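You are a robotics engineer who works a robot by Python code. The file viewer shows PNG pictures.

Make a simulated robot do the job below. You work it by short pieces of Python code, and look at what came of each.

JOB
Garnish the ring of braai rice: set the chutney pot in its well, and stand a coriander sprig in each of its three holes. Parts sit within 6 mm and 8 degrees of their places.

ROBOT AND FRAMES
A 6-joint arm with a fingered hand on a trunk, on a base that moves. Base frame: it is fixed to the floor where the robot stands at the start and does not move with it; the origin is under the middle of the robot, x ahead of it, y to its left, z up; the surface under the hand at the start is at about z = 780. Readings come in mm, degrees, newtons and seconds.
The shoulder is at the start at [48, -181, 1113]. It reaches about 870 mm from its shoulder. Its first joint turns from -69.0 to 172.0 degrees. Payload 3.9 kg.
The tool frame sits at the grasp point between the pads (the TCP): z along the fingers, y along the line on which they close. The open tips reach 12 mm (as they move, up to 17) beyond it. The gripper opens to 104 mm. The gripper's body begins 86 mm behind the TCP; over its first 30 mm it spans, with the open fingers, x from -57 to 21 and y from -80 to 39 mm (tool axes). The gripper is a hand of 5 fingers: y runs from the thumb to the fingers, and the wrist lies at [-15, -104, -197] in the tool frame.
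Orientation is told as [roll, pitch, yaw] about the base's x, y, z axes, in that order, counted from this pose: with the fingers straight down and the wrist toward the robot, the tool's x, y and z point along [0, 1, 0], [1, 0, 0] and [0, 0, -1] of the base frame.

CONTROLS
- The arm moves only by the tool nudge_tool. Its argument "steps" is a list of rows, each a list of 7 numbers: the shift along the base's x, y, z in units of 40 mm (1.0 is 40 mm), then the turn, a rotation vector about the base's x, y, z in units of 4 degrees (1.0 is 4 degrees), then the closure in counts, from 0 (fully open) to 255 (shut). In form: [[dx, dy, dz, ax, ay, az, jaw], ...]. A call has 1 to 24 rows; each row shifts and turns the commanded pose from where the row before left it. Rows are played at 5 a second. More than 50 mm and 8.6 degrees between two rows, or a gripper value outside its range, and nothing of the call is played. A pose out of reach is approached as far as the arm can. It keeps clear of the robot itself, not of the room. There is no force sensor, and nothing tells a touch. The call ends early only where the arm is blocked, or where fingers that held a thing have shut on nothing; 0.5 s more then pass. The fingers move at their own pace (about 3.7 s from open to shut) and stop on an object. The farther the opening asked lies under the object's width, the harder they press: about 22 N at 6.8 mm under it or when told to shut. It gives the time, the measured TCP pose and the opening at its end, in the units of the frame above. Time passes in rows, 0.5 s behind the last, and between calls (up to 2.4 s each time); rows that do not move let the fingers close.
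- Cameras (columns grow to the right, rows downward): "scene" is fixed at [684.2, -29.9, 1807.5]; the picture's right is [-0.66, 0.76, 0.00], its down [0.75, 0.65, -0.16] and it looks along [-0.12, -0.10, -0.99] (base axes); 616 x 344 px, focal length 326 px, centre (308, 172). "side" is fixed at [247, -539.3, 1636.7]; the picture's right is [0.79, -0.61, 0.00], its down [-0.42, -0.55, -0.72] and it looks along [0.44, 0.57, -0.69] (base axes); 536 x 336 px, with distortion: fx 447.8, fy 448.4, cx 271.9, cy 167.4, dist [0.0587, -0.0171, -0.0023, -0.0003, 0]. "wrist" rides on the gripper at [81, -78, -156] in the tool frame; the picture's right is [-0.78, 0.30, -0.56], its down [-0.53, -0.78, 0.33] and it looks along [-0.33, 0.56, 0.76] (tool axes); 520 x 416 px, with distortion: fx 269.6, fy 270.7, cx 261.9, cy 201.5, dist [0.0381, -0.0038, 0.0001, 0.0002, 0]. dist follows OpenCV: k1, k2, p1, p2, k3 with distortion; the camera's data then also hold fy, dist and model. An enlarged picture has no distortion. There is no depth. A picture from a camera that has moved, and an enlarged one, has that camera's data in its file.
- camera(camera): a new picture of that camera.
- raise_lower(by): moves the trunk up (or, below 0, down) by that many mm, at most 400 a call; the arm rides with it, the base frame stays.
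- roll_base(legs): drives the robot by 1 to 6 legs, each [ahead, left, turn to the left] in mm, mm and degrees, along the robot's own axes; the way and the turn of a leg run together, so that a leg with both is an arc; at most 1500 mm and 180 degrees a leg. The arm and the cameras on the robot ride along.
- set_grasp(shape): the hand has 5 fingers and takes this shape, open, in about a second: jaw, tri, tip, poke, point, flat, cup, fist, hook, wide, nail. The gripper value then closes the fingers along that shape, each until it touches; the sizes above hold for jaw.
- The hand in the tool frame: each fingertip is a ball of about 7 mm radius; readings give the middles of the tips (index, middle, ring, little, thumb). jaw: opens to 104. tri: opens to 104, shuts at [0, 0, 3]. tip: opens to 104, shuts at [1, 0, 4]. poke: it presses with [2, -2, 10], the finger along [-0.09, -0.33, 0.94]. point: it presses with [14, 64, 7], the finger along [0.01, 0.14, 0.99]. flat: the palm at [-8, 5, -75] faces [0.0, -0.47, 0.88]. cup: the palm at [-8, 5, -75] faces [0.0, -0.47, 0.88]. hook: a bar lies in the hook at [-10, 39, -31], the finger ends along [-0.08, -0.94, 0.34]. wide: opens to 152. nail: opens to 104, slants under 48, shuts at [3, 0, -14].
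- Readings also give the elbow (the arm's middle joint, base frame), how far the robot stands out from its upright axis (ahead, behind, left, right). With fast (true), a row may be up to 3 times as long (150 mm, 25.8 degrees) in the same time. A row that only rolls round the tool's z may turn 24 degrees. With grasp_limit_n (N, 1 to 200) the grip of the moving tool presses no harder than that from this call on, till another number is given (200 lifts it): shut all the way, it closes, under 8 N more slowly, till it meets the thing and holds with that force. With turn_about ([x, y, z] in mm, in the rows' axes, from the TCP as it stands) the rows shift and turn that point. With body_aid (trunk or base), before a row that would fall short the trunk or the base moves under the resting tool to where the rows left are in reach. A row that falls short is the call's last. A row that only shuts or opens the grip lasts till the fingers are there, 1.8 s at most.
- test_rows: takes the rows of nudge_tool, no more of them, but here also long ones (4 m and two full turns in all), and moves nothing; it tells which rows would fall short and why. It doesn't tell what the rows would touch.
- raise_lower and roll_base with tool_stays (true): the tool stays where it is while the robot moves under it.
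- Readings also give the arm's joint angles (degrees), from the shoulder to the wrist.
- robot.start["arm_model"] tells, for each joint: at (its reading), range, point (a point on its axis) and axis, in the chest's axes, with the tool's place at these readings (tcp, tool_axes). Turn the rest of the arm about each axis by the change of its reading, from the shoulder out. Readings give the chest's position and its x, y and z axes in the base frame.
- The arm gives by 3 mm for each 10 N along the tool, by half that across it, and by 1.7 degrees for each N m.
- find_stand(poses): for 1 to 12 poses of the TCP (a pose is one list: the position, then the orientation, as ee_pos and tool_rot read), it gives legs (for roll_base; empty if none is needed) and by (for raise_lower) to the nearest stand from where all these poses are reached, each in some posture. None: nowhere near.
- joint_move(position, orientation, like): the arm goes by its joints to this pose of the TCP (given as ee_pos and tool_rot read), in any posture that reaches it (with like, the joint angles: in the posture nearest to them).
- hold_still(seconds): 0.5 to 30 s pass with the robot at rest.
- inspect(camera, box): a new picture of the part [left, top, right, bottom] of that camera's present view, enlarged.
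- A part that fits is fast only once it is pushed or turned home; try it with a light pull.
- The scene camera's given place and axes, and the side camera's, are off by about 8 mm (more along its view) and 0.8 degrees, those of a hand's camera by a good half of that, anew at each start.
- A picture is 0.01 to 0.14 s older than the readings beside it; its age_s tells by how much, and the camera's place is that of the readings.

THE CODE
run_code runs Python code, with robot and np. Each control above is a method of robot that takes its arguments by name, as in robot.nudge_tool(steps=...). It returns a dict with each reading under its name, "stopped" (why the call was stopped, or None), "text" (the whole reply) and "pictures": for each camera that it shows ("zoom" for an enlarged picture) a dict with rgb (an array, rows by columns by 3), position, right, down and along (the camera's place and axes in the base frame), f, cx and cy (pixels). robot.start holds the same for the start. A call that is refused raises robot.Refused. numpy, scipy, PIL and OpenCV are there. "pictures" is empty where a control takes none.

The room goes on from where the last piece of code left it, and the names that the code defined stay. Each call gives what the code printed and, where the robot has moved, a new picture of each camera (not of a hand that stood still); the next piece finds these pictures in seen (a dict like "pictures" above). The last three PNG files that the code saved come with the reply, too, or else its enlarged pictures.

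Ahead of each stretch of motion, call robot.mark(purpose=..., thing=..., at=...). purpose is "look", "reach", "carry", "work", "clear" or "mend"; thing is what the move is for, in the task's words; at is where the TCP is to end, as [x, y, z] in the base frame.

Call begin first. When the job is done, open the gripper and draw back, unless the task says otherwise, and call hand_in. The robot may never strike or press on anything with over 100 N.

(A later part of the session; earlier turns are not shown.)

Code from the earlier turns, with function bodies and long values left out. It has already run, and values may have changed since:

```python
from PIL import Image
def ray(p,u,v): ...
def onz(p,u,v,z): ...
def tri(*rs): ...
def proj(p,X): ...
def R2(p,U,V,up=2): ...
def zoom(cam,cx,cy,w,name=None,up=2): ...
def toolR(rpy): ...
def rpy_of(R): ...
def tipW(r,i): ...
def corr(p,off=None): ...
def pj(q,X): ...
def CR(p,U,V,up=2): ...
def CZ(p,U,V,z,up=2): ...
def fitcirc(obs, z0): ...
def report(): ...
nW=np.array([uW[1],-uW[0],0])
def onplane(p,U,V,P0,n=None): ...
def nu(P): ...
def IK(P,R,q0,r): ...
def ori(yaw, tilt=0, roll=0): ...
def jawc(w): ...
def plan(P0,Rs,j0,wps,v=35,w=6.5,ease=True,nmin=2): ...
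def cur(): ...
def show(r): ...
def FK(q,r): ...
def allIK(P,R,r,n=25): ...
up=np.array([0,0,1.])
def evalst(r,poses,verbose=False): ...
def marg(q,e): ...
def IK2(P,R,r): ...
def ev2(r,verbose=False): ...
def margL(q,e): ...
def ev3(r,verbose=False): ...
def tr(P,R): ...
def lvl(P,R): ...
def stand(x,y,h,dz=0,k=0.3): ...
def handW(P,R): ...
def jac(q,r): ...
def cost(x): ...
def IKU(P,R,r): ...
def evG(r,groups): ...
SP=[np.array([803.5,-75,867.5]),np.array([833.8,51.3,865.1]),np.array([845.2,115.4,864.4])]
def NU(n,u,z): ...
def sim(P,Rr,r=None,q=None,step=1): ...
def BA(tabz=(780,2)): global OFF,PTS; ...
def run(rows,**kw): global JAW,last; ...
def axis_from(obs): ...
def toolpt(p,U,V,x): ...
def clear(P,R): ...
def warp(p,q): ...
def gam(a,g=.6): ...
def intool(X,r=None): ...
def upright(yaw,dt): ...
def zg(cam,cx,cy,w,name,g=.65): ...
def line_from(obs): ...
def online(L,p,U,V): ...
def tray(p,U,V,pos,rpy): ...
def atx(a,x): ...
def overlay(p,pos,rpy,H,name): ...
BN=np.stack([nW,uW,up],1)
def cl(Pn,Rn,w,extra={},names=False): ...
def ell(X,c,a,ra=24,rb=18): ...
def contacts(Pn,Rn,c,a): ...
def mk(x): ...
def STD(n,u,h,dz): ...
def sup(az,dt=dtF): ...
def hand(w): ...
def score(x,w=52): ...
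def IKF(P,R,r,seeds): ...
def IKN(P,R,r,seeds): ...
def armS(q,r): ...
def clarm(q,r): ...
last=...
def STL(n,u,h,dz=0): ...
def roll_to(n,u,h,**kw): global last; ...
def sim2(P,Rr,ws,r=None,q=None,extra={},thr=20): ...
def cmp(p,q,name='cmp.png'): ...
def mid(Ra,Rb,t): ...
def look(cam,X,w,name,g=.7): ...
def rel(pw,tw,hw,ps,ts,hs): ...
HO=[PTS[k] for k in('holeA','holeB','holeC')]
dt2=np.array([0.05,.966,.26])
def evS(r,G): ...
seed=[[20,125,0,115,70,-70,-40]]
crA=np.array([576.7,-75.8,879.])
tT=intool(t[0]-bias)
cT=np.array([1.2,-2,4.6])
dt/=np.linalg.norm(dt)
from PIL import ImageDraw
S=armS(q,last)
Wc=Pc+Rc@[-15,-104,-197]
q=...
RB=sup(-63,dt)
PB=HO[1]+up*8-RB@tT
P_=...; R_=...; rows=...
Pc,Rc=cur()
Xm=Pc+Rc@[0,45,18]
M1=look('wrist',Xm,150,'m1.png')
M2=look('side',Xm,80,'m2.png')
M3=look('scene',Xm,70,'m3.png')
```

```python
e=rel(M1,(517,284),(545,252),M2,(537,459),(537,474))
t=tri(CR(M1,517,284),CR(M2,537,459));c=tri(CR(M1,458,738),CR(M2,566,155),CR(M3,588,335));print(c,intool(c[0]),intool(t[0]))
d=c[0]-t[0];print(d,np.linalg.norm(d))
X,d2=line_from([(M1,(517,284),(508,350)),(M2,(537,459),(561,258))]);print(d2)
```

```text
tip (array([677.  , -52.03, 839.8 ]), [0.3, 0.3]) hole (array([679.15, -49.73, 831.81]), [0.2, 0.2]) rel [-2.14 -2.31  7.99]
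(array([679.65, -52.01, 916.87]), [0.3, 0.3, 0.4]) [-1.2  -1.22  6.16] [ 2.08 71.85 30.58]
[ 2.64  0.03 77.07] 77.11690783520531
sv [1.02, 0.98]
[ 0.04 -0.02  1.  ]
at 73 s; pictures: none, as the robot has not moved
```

```python
P1=Pc+[2.0,2.3,-5];P2=Pc+[1.5,2.3,-31]
rows,P_,R_=plan(Pc,Rc,255,[(P1,Rc,255,5),(P2,Rc,255,9)])
print(len(rows));sim2(P_[-1:],R_[-1:],42,thr=25)
run(rows)
Pc,Rc=cur();Xm=Pc+Rc@[0,25,10];print(Pc-P2)
M1=look('wrist',Xm,170,'m1.png');M2=look('side',Xm,80,'m2.png');M3=look('scene',Xm,70,'m3.png')
for p in (M1,M2,M3): print([(pj(corr(p),X_)*2).round().tolist() for X_ in (Pc+Rc@tT,HO[1],Pc+Rc@[-1.2,-1.2,6.2])])
```

```text
6
[669. 120. 887.] [  13  121   86   94 -100  -54] 0.0 0.67 {'ring': (5.4, 'mid2'), 'pot': (9.1, 'idx1')}
{'stopped': None, 'clock': 74.8, 'ee_pos': [679.6, -43.5, 887.0], 'tool_rot': [-1.7, 71.1, 101.2], 'opening': 22.6, 'fingertips': [[8.2, 17.3, 4.5], [-7.9, 15.8, 4.1], [-25.2, -6.0, -62.1], [-35.7, -6.7, -67.6], [0.4, -21.2, 2.6]], 'joint angles': [13.1, 122.0, 0.0, 86.4, 94.8, -99.8, -53.5], 'elbow': [389.6, -68.3, 1065.8], 'chest position': [-30.0, 134.7, 914.9], 'robot x, y, heading': [-90.1, 68.0, 51.9]}
[1.  0.4 0.3]
[[530.0, 190.0], [501.0, 292.0], [480.0, 597.0]]
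[[538.0, 537.0], [542.0, 457.0], [567.0, 243.0]]
[[604.0, 328.0], [600.0, 316.0], [584.0, 334.0]]
at 75 s; pictures: scene, wrist, side, m1.png, m2.png, m3.png
```

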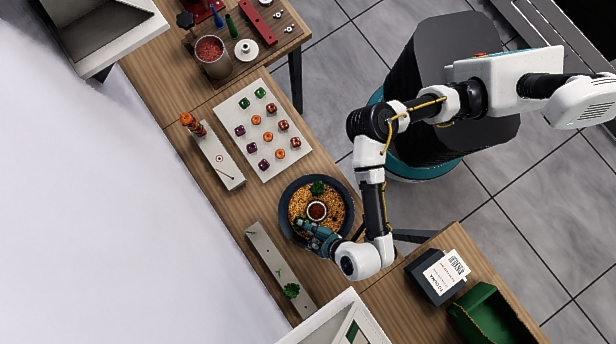

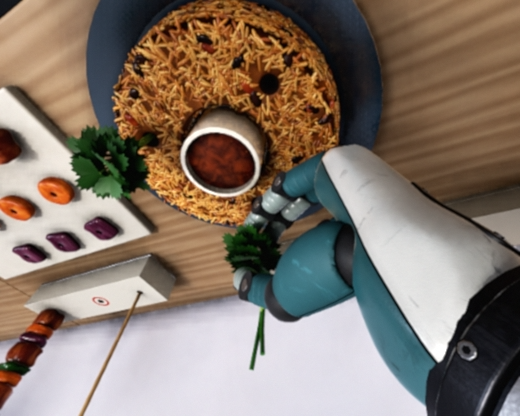

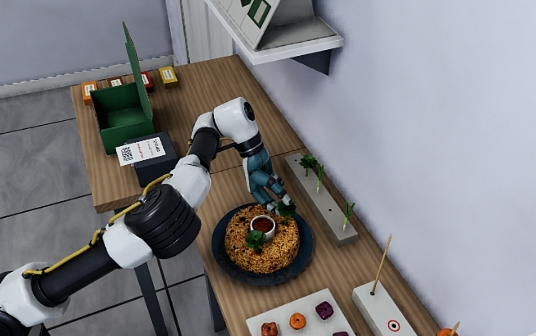

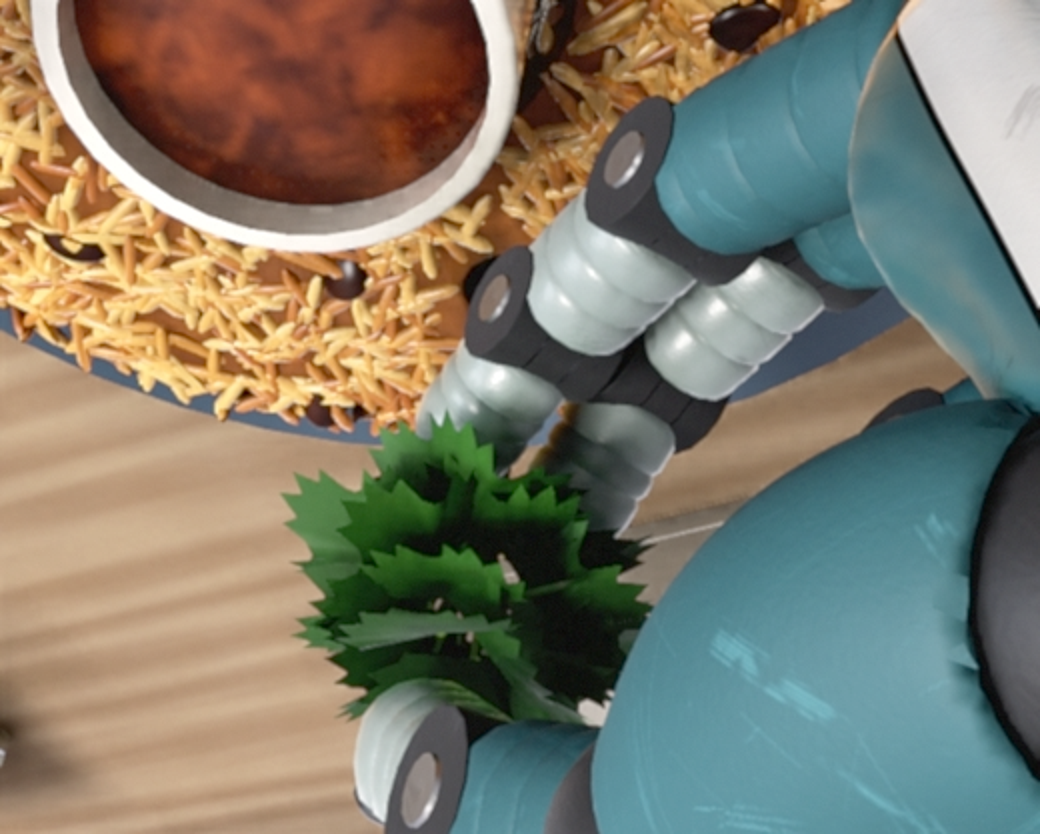

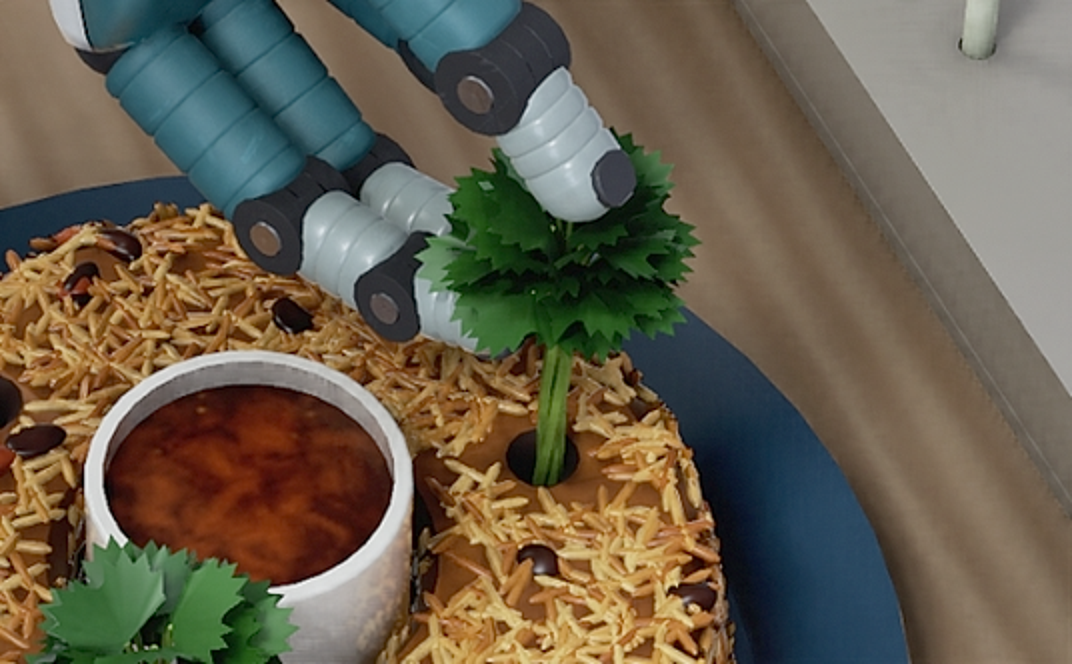

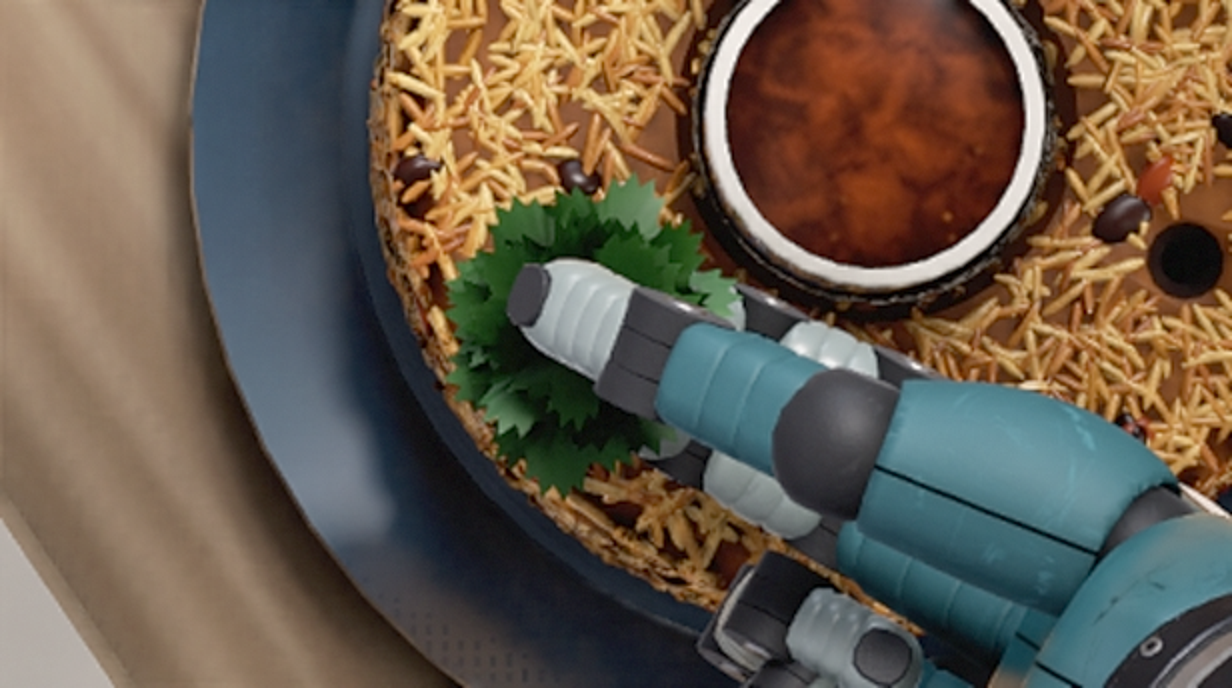

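```python
hz=Rc[:,2]*[1,1,0];hz/=np.linalg.norm(hz)
Pw=Pc-hz*38+up*2+nW*4
robot.mark(purpose="clear",thing="second coriander sprig",at=[float(x) for x in Pw])
rows,P_,R_=plan(Pc,Rc,150,[(Pc-hz*18+nW*1,Rc,150,10),(Pw,Rc,150,14)])
sim2(P_,R_,42,thr=15)
rows=[[0]*6+[150.]]*2+rows
assert robot.test_rows(steps=rows)['text'].startswith('every')
run(rows)
Xm=HO[1]+up*25
M1=look('wrist',Xm,170,'m1.png');M2=look('side',Xm,80,'m2.png');M3=look('scene',Xm,70,'m3.png')
for p in (M1,M2,M3): print([(pj(corr(p),X_)*2).round().tolist() for X_ in (HO[1],HO[1]+up*47)])
```

```text
[670. 121. 887.] [ 12 122  86  94 -99 -54] 0.0 0.68 {'ring': (5.7, 'mid2'), 'pot': (10.2, 'idx1')}
[669. 124. 887.] [ 12 122  86  95 -99 -54] 0.0 0.69 {'ring': (5.7, 'mid2'), 'pot': (10.5, 'idx0h')}
[665. 131. 887.] [ 11 124  86  97 -98 -53] 0.0 0.71 {'ring': (5.7, 'mid2'), 'pot': (11.2, 'idx0h')}
[662. 140. 887.] [  9 125  86  99 -97 -52] 0.0 0.74 {'ring': (5.8, 'mid2'), 'pot': (12.6, 'idx0')}
[658. 150. 888.] [  7 128  85 101 -95 -52] 0.0 0.79 {'ring': (8.1, 'mid2')}
[657. 155. 889.] [  7 129  85 102 -95 -52] 0.0 0.8 {'ring': (8.7, 'mid1h')}
{'stopped': None, 'clock': 77.4, 'ee_pos': [674.8, -4.7, 890.4], 'tool_rot': [-1.8, 71.2, 101.1], 'opening': 42.5, 'fingertips': [[8.2, 28.7, 4.4], [-8.1, 28.9, 3.3], [-24.9, -6.4, -54.7], [-35.8, -8.7, -61.1], [0.5, -30.5, 3.4]], 'joint angles': [7.1, 129.6, 0.0, 85.6, 102.9, -95.2, -51.5], 'elbow': [390.5, -29.9, 1090.6], 'chest position': [-30.1, 135.1, 914.9], 'robot x, y, heading': [-90.1, 68.0, 51.9]}
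[[549.0, 297.0], [485.0, 543.0]]
[[530.0, 424.0], [540.0, 248.0]]
[[618.0, 346.0], [613.0, 342.0]]
at 77 s; pictures: scene, wrist, side, m1.png, m2.png, m3.png
```

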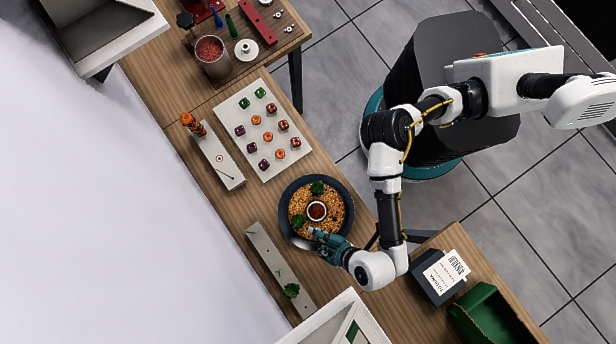

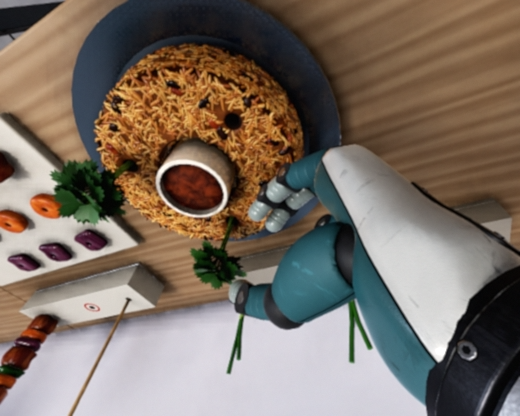

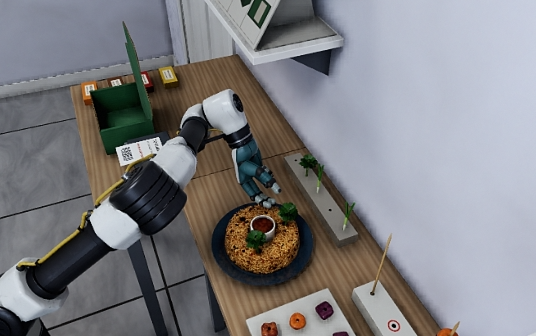

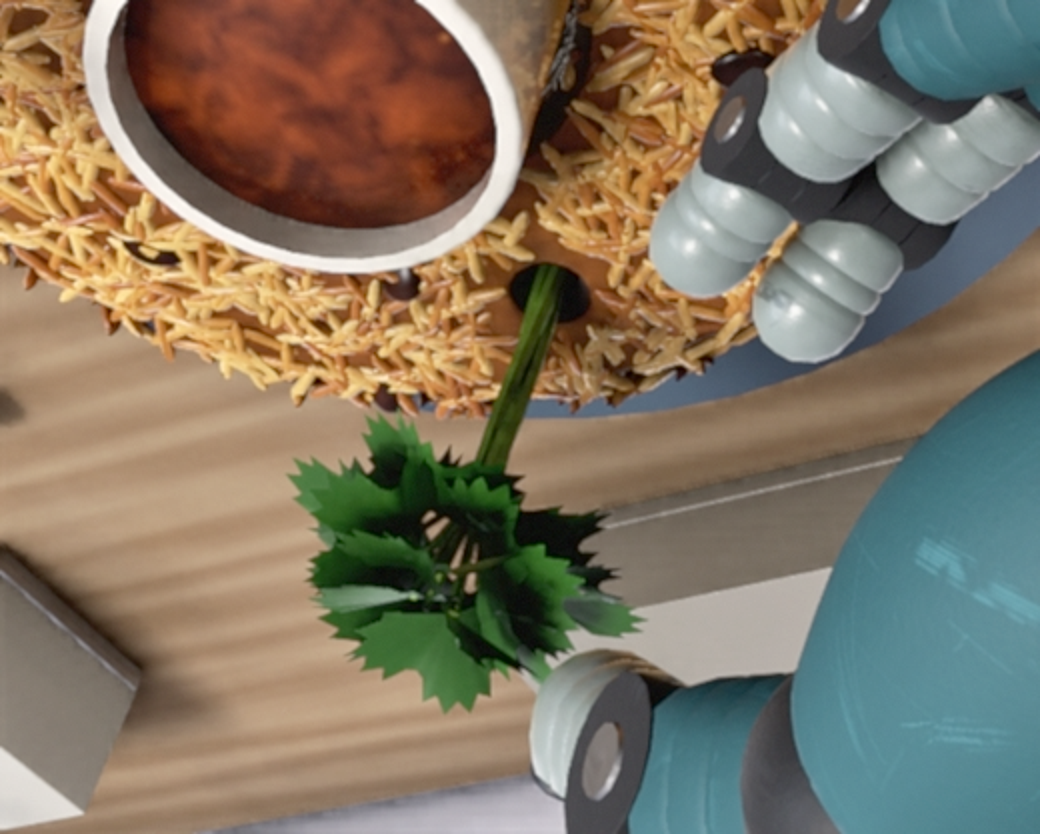

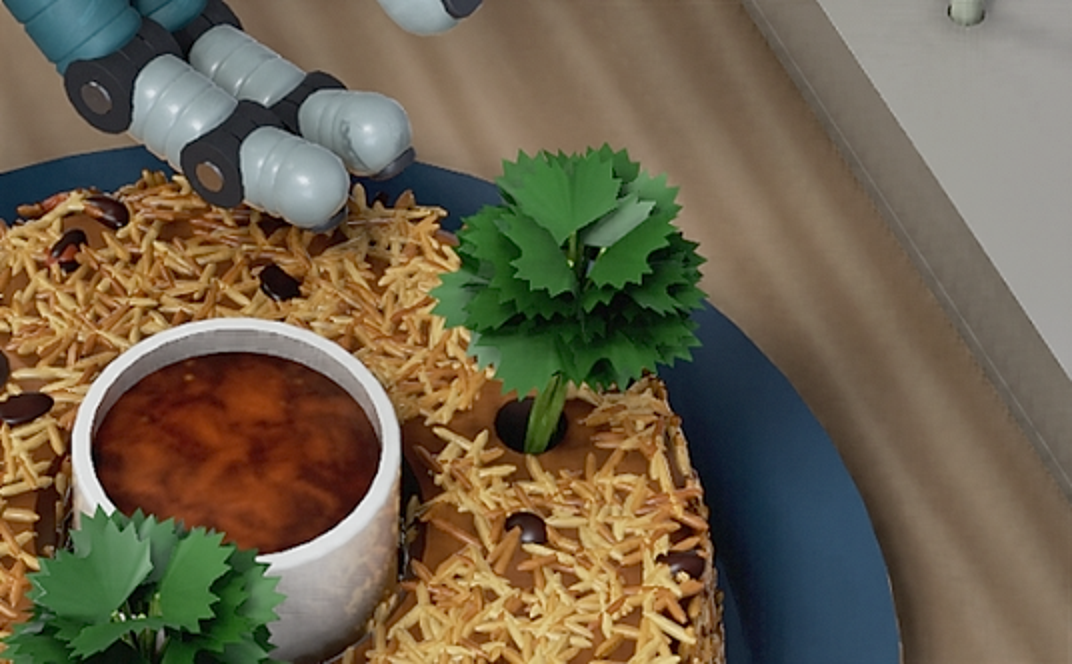

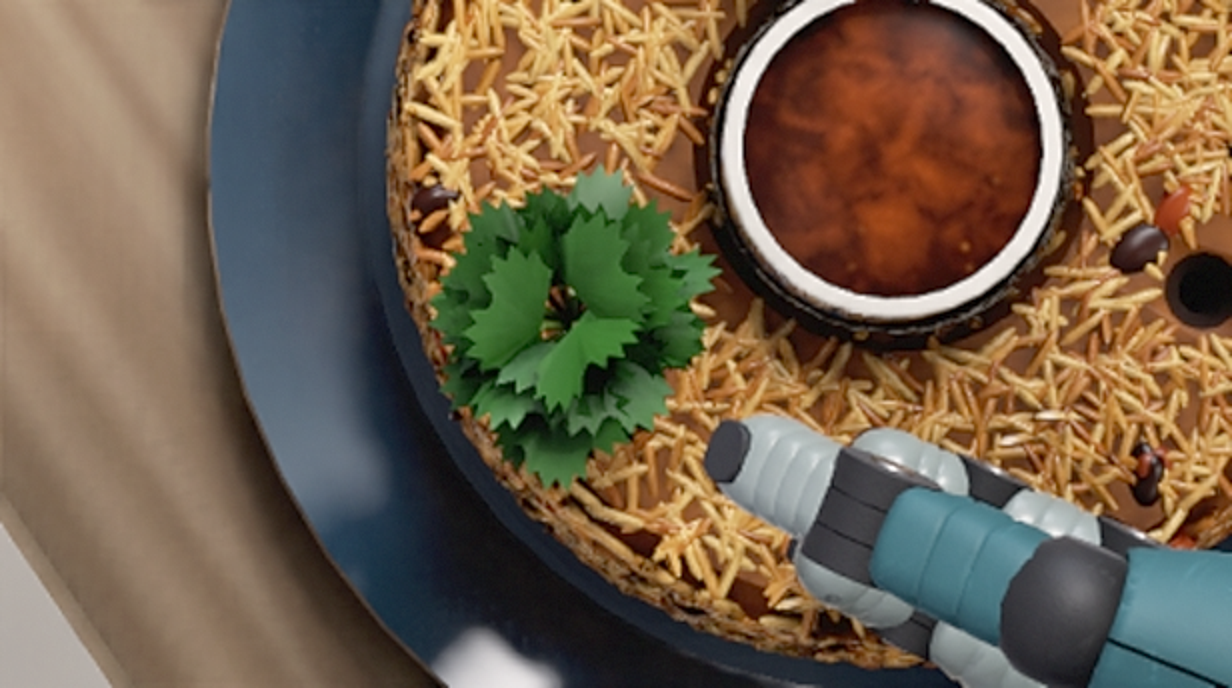

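```python
c=tri(CR(M1,460,562),CR(M2,572,272),CR(M3,571,324));h=tri(CR(M1,550,293),CR(M2,531,425));print(c,h)
crB=c[0];d=c[0]-h[0];print(d,np.degrees(np.arctan2(np.hypot(*d[:2]),d[2])),np.degrees(np.arctan2(np.hypot(*d[:2]),d[2]+17)))
X,d2=line_from([(M1,(546,275),(490,465)),(M2,(535,448),(557,382))]);d2*=np.sign(d2[2]);print(X,d2,np.degrees(np.arccos(d2[2])))
Z1=look('wrist',HO[1]+up*18,85,'m1.png');Z2=look('side',HO[1]+up*18,45,'m2.png')
```

```text
(array([680.32, -57.22, 878.86]), [0.1, 0.3, 0.3]) (array([678.5 , -50.14, 832.17]), [0.2, 0.2])
[ 1.82 -7.08 46.69] 8.893371795660064 6.543938327685094
sv [1.02, 0.98]
[678.06 -52.06 827.51] [ 0.08 -0.15  0.99] 9.756006936322647
at 77 s; pictures: m1.png, m2.png
```

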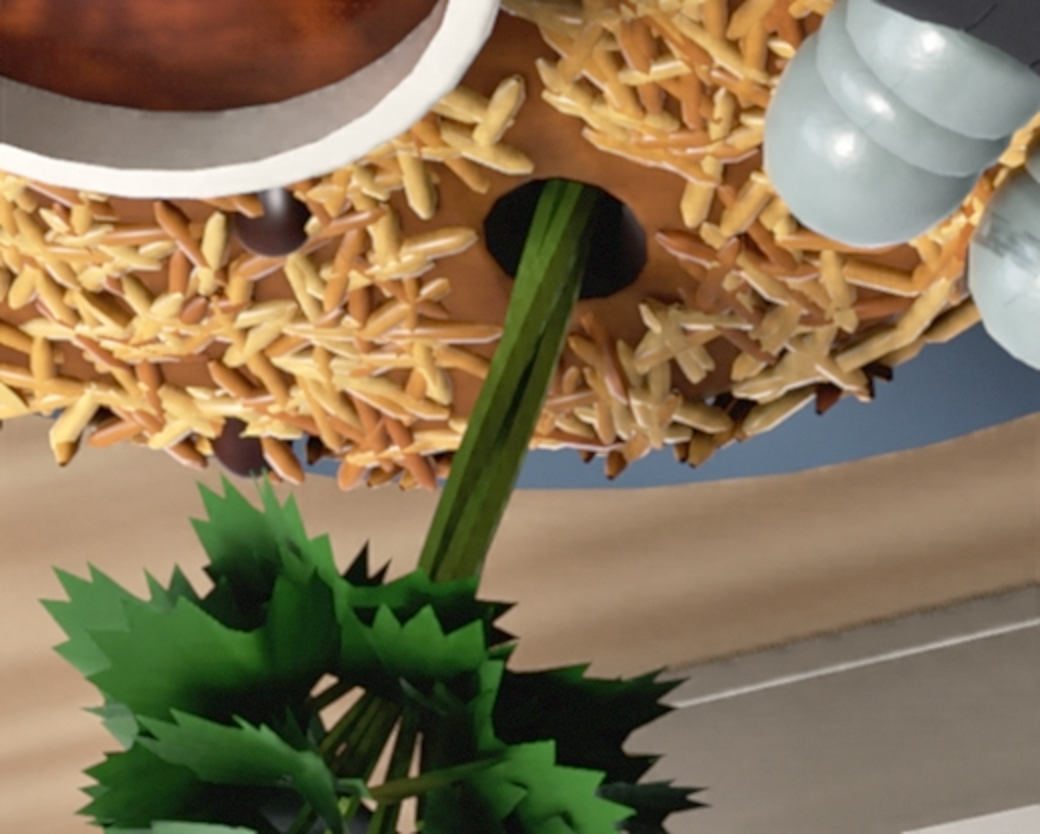

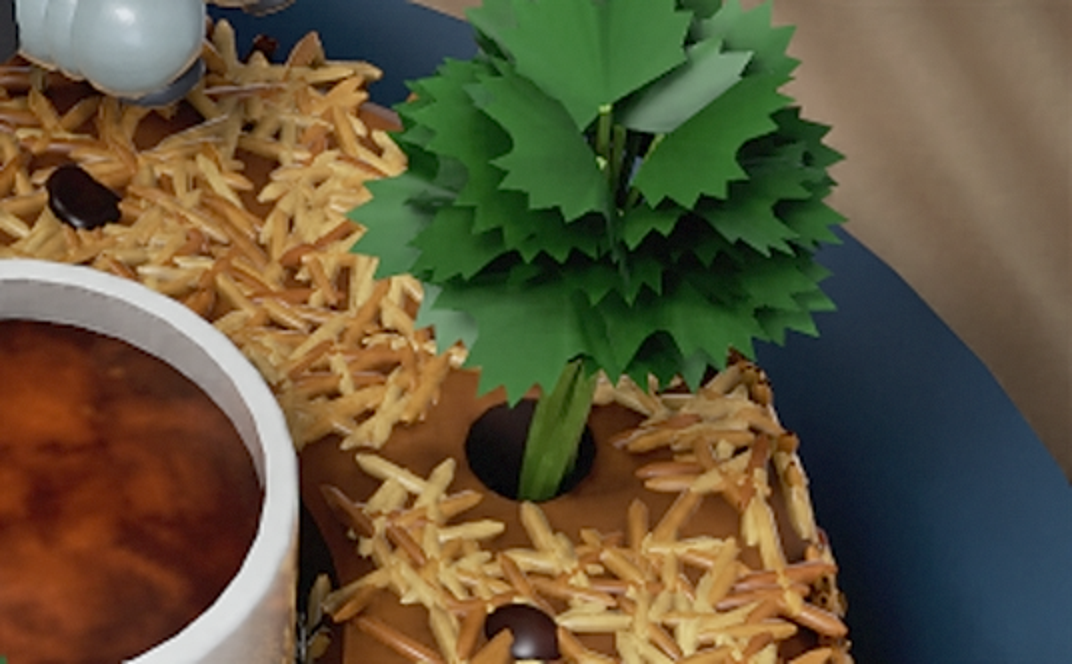

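```python
Z2=look('side',SP[1]-up*20,60,'m2.png');Z3=look('scene',SP[1],50,'m3.png')
for p in (Z2,Z3): print(pj(corr(p),SP[1])*2,pj(corr(p),PTS['r2'])*2)
Pc,Rc=cur()
for az in (-15,-10,-5,0,5):
    R=sup(az,dt2);g=SP[1]+up*.3-R@[0,0,6];h_=R[:,2]*[1,1,0];h_/=np.linalg.norm(h_)
    print(az,[IKN(g-h_*d_+up*z,R,last,seed) for d_,z in ((48,0),(0,0),(8,48))],cl(nu(g),BN.T@R,48,{},True),R.T@(PTS['r2']-SP[1])/54)
```

```text
[544.97 231.47] [514.87 483.75]
[616.52 344.6 ] [645.14 275.29]
-15 [(19.3, [3, 128, 0, 88, 87, -65, -82]), (17.8, [-5, 129, 0, 75, 94, -59, -92]), (14.4, [-2, 133, 0, 73, 99, -63, -96])] {'rack': (8.2, 'mid1')} [0.01 0.97 0.25]
-10 [(24.6, [8, 122, 0, 92, 82, -66, -86]), (21.3, [0, 126, 0, 79, 89, -59, -95]), (17.5, [3, 129, 0, 77, 95, -62, -99])] {'rack': (8.2, 'mid1')} [0.   0.96 0.26]
-5 [(30.4, [14, 117, 0, 95, 77, -68, -91]), (24.9, [4, 122, 0, 81, 86, -59, -99]), (20.9, [7, 126, 0, 80, 92, -62, -103])] {'rack': (8.2, 'mid1')} [0.   0.96 0.26]
0 [(37.3, [21, 110, 0, 97, 72, -72, -98]), (28.7, [8, 118, 0, 84, 83, -59, -104]), (24.3, [11, 123, 0, 82, 89, -62, -108])] {'rack': (8.2, 'mid1')} [0.01 0.96 0.27]
5 [(24.6, [29, 101, 0, 98, 66, -77, -106]), (32.6, [13, 114, 0, 85, 81, -60, -110]), (27.8, [15, 119, 0, 83, 87, -62, -113])] {'rack': (8.2, 'mid1')} [0.01 0.96 0.27]
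at 77 s; pictures: m2.png, m3.png
```

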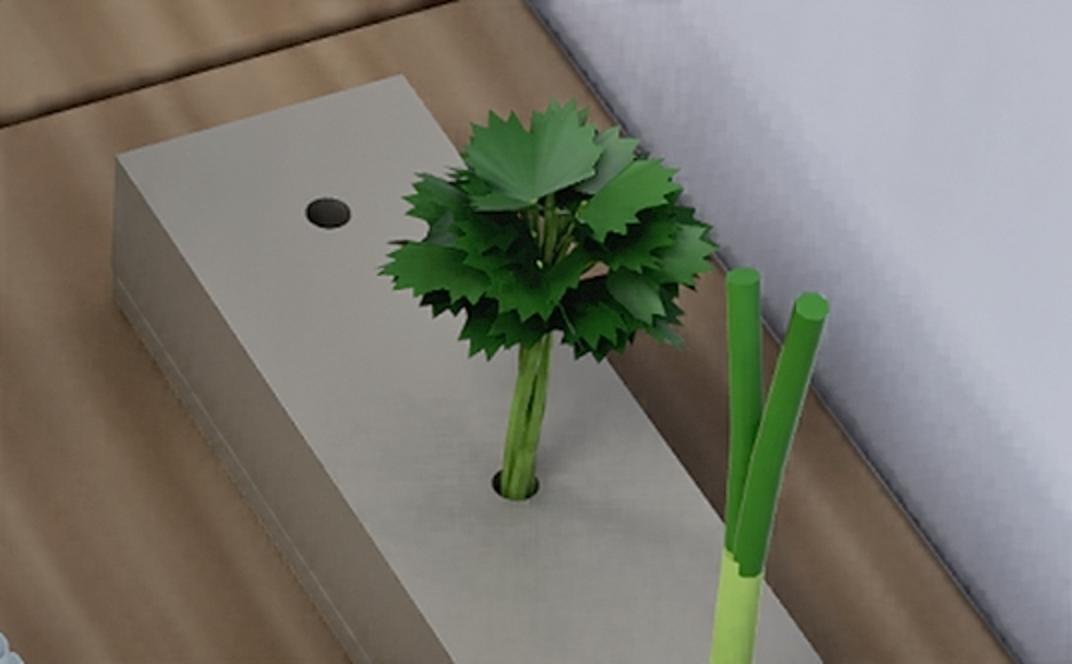

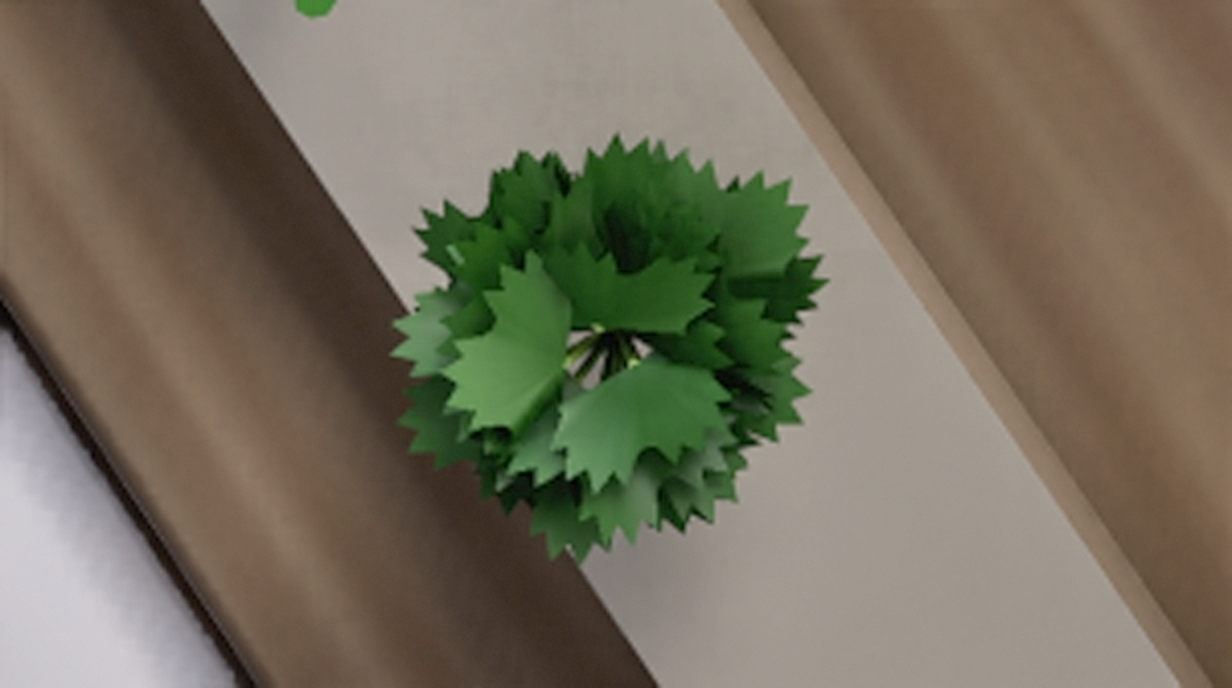

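```python
c=tri(CR(Z2,548,240),CR(Z3,607,343));print(c)
cr2=np.array([835.6,53.6,864.0]);R2_g=sup(-5,dt2);G=cr2-R2_g@np.array([0,-1.2,6.3]);hz=R2_g[:,2]*[1,1,0];hz/=np.linalg.norm(hz)
Pre=G-hz*42;print(nu(Pc),nu(Pre),nu(G))
rows,P_,R_=plan(Pc,Rc,150,[(NU(668,205,896),mid(Rc,R2_g,.35),150),(NU(712,252,876),mid(Rc,R2_g,.85),150),(Pre,R2_g,150,22)])
print(len(rows));sim2(P_,R_,43,extra={'s2':(nu(SP[1]),23),'B':(nu(crB),25)},thr=30)
print(robot.test_rows(steps=rows)['text'][:30])
```

```text
(array([835.69,  53.34, 862.77]), [0.3, 0.3])
[656.17 157.54 890.4 ] [750.02 256.71 864.48] [791.89 253.34 864.48]
11
[656. 158. 890.] [  6 129  85 103 -95 -52] 0.0 0.81 {'ring': (9.8, 'mid1h'), 'pot': (21.4, 'idx0'), 'B': (23.3, 'th0')}
[657. 166. 892.] [  7 130  86 102 -93 -53] 0.0 0.82 {'ring': (12.6, 'mid1'), 'pot': (28.3, 'idx0')}
[660. 181. 895.] [  7 131  89 101 -90 -56] 0.0 0.83 {'ring': (18.7, 'mid1')}
[664. 195. 896.] [  8 131  91  99 -88 -59] 0.0 0.82 {'ring': (25.6, 'idx0h')}
[669. 207. 896.] [  9 131  93  96 -85 -62] 0.0 0.8 {'ring': (29.8, 'idx0')}
[676. 220. 894.] [ 10 130  95  94 -82 -65] 0.0 0.78 {}
[684. 232. 890.] [ 11 128  97  90 -80 -69] 0.0 0.75 {}
[693. 242. 884.] [ 12 126  98  87 -77 -73] 0.0 0.71 {}
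[705. 250. 879.] [ 13 123  98  83 -75 -78] 0.0 0.66 {}
[721. 254. 873.] [ 14 120  97  79 -72 -83] 0.0 0.62 {}
[741. 256. 867.] [ 13 118  95  78 -69 -89] 0.0 0.6 {'s2': (24.8, 'th0')}
[750. 257. 864.] [ 13 117  93  77 -67 -92] 0.0 0.59 {'rack': (28.9, 'mid0'), 's2': (16.0, 'th0')}
every row is in reach
fingerti
at 77 s; pictures: scene, wrist, side
```

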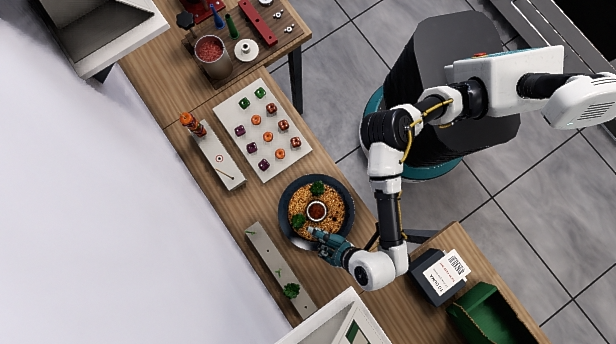

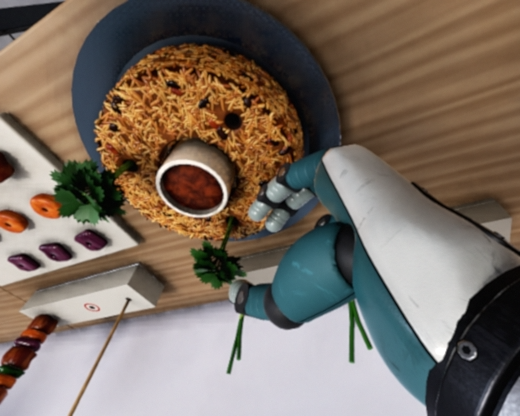

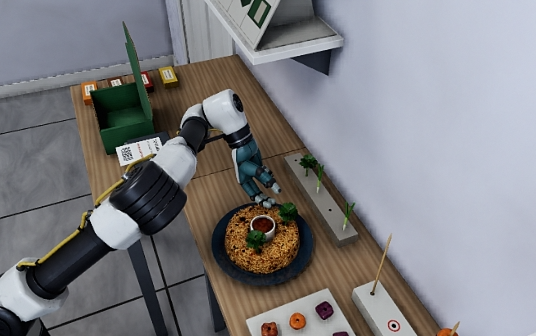

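```python
robot.mark(purpose="reach",thing="third coriander sprig",at=[float(x) for x in G])
run(rows)
M1=look('wrist',cr2-up*12,150,'m1.png');M2=look('side',cr2-hz*20,70,'m2.png');M3=look('scene',cr2-hz*20,70,'m3.png')
Pc,Rc=cur();ft=np.array(last['fingertips']);print(Pc-Pre)
for p in (M1,M2,M3): print(pj(corr(p),cr2)*2,pj(corr(p),PTS['r2'])*2,[ (pj(corr(p),Pc+Rc@f)*2).round().tolist() for f in ft[[0,1,4]]])
```

```text
{'stopped': None, 'clock': 80.1, 'ee_pos': [788.4, 67.0, 864.6], 'tool_rot': [-10.7, 74.5, 149.9], 'opening': 42.5, 'fingertips': [[8.2, 28.7, 4.4], [-8.1, 28.9, 3.3], [-24.9, -6.4, -54.7], [-35.8, -8.7, -61.1], [0.5, -30.5, 3.4]], 'joint angles': [13.8, 117.1, 0.0, 94.0, 77.2, -68.3, -91.5], 'elbow': [399.1, -83.4, 1040.3], 'chest position': [-30.0, 134.8, 914.9], 'robot x, y, heading': [-90.1, 68.0, 51.9]}
[-1.33 -2.02  0.12]
[499.08 507.07] [592.83 168.55] [[726.0, 70.0], [845.0, 140.0], [604.0, 618.0]]
[646.89 306.7 ] [617.72 521.72] [[368.0, 529.0], [331.0, 463.0], [456.0, 243.0]]
[505.38 411.83] [529.44 361.81] [[765.0, 156.0], [820.0, 244.0], [697.0, 290.0]]
at 80 s; pictures: scene, wrist, side, m1.png, m2.png, m3.png
```

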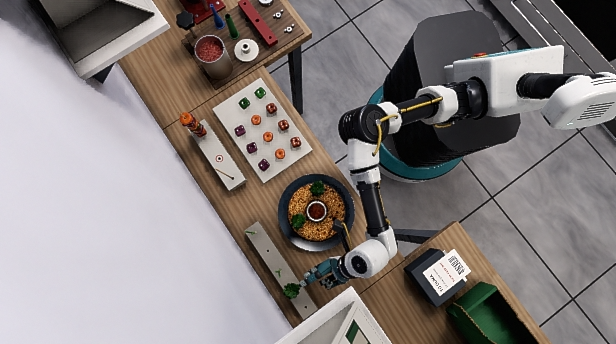

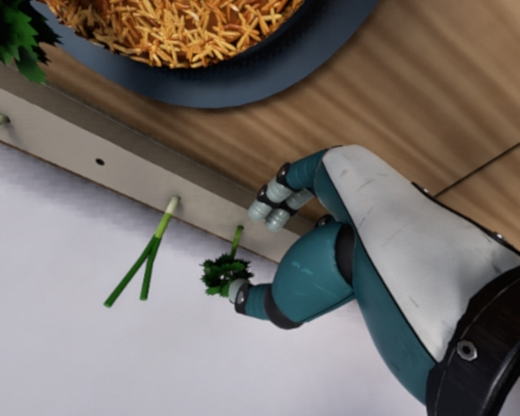

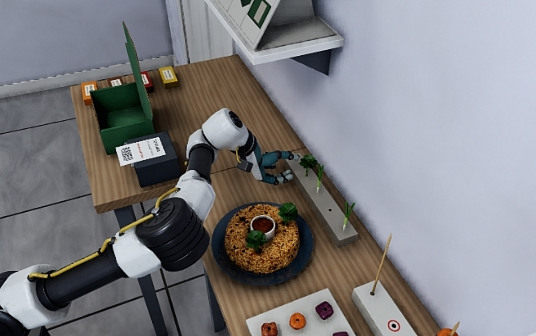

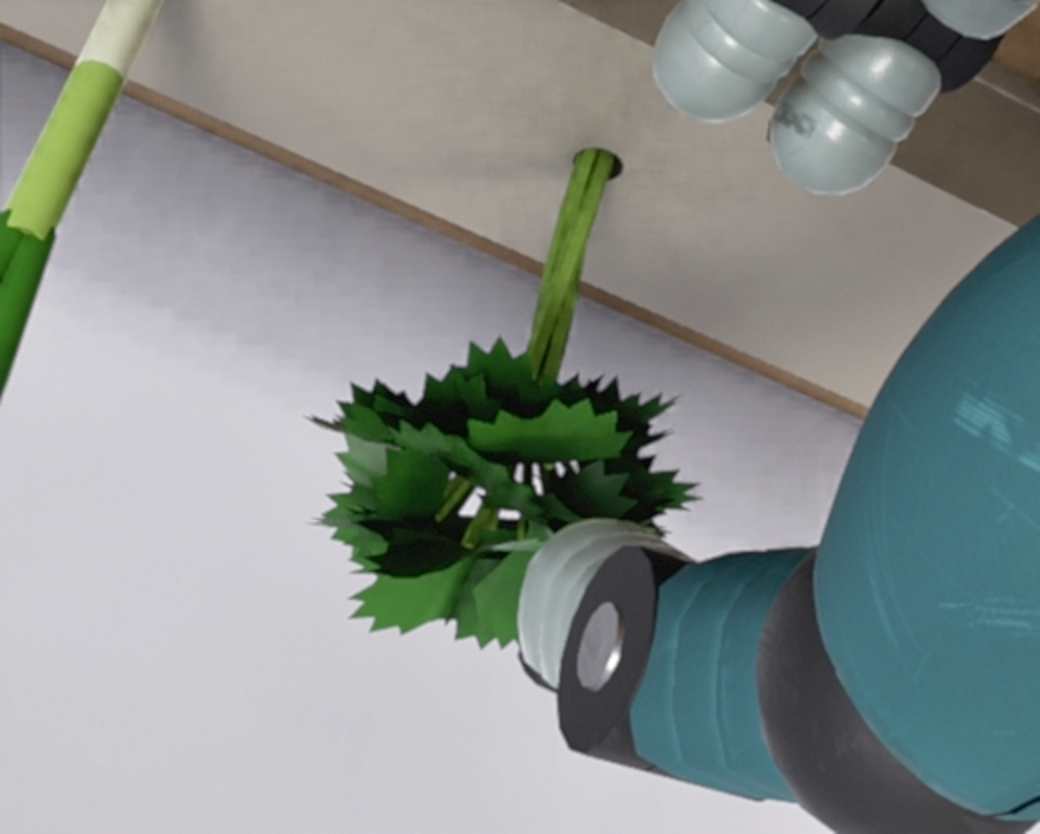

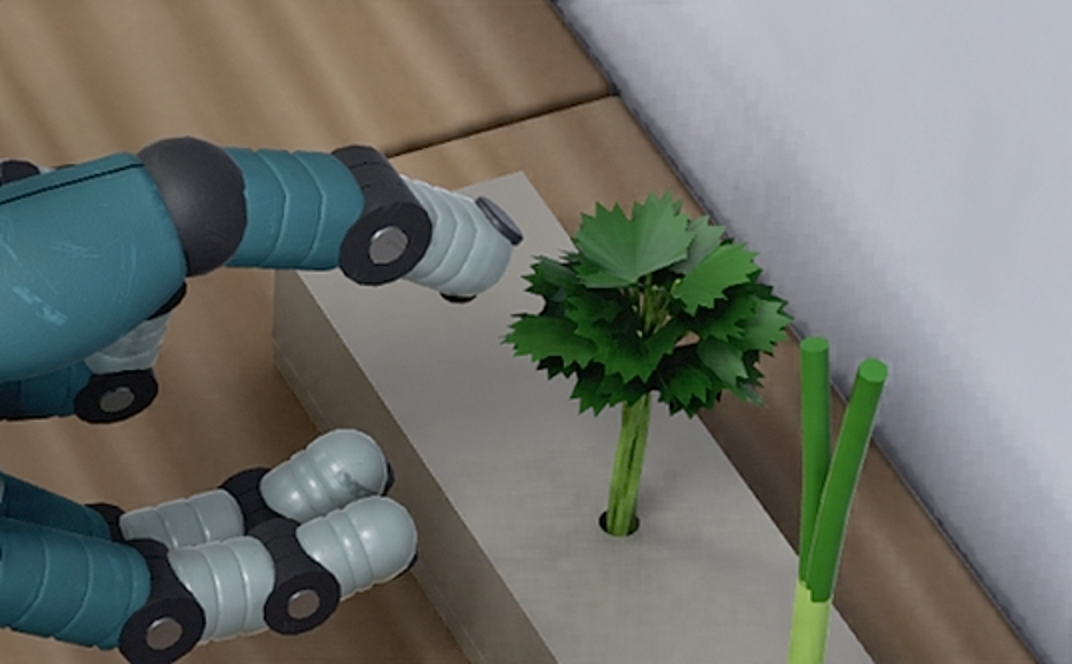

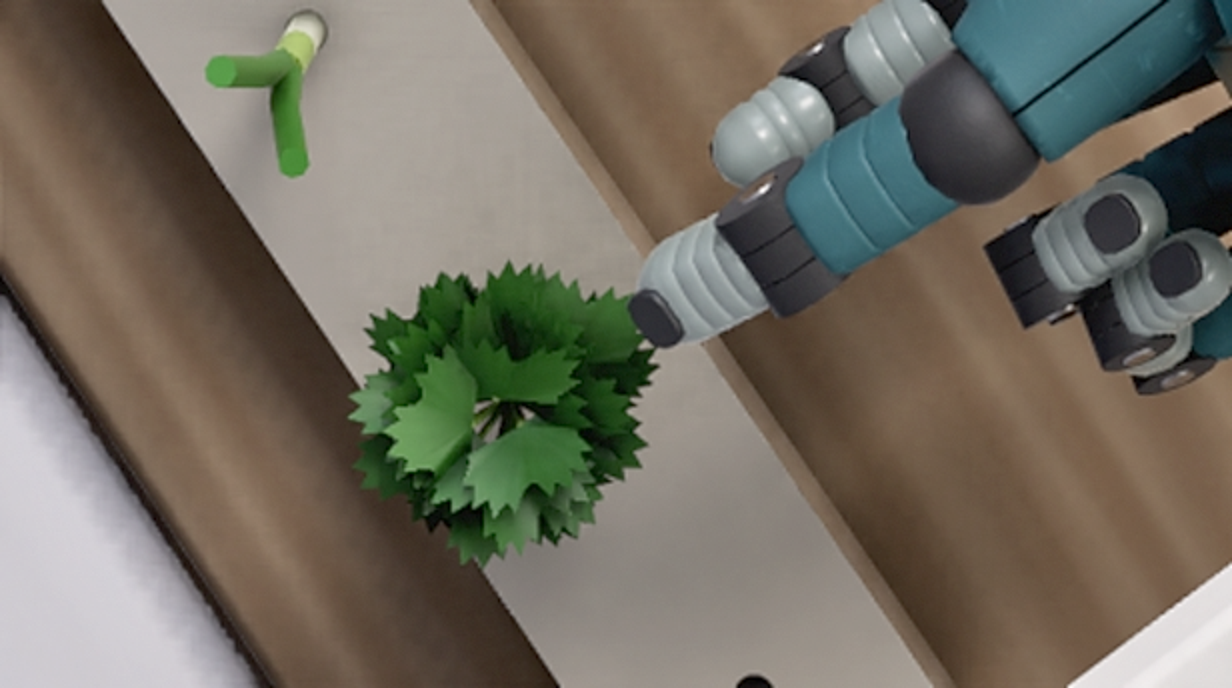

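```python
c=tri(CR(M1,508,495),CR(M2,648,315),CR(M3,501,408));print(c)
cr2=(c[0]+cr2)/2;cr2[2]=863.8
G=cr2-R2_g@np.array([0,-1.2,6.3]);Gc=G-np.array([-.6,.8,.5])
rows,P_,R_=plan(Pc,Rc,150,[(Gc,R2_g,150,16)])
print(len(rows),G);sim2(P_,R_,43,thr=30)
assert np.linalg.norm(c[0]-cr2)<2.5 and cl(nu(Gc),BN.T@R2_g,43)['rack']>6
run(rows)
M1=look('wrist',cr2-up*12,170,'m1.png');M2=look('side',cr2-hz*10-up*10,70,'m2.png');M3=look('scene',cr2-hz*10,70,'m3.png')
Pc,Rc=cur();ft=np.array(last['fingertips']);print(Pc-G,intool(cr2))
for p in (M1,M2,M3): print(pj(corr(p),cr2)*2,pj(corr(p),PTS['r2'])*2,[ (pj(corr(p),Pc+Rc@f)*2).round().tolist() for f in ft[[0,1,4]]])
```

```text
(array([835.93,  53.6 , 861.97]), [0.8, 0.1, 0.7])
4 [829.72  55.69 864.28]
[749. 254. 865.] [ 13 117  93  77 -68 -92] 0.0 0.59 {'rack': (29.5, 'mid0')}
[757. 254. 864.] [ 12 118  92  78 -66 -93] 0.0 0.6 {'rack': (24.5, 'mid0')}
[772. 254. 864.] [  9 119  88  81 -63 -95] 0.0 0.62 {'rack': (15.6, 'mid1')}
[787. 253. 864.] [  5 121  83  84 -60 -98] 0.0 0.63 {'rack': (8.1, 'mid1')}
[793. 253. 864.] [  4 122  81  86 -59 -99] 0.0 0.63 {'rack': (7.8, 'mid1')}
{'stopped': None, 'clock': 81.4, 'ee_pos': [830.7, 54.7, 863.2], 'tool_rot': [-10.8, 74.4, 150.5], 'opening': 42.5, 'fingertips': [[8.2, 28.7, 4.4], [-8.1, 28.9, 3.3], [-24.9, -6.4, -54.7], [-35.8, -8.7, -61.1], [0.5, -30.5, 3.4]], 'joint angles': [4.4, 122.2, 0.0, 81.9, 85.9, -59.0, -98.9], 'elbow': [403.2, -50.2, 1057.3], 'chest position': [-29.9, 134.8, 914.9], 'robot x, y, heading': [-90.1, 68.0, 51.9]}
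[ 0.98 -0.99 -1.08] [-0.65 -1.91  4.81]
[507.05 500.94] [570.8  189.57] [[529.0, 249.0], [635.0, 311.0], [421.0, 733.0]]
[595.38 275.6 ] [565.49 490.55] [[553.0, 441.0], [513.0, 376.0], [647.0, 155.0]]
[560.94 379.03] [585.64 328.41] [[592.0, 275.0], [648.0, 363.0], [509.0, 421.0]]
at 81 s; pictures: scene, wrist, side, m1.png, m2.png, m3.png
```

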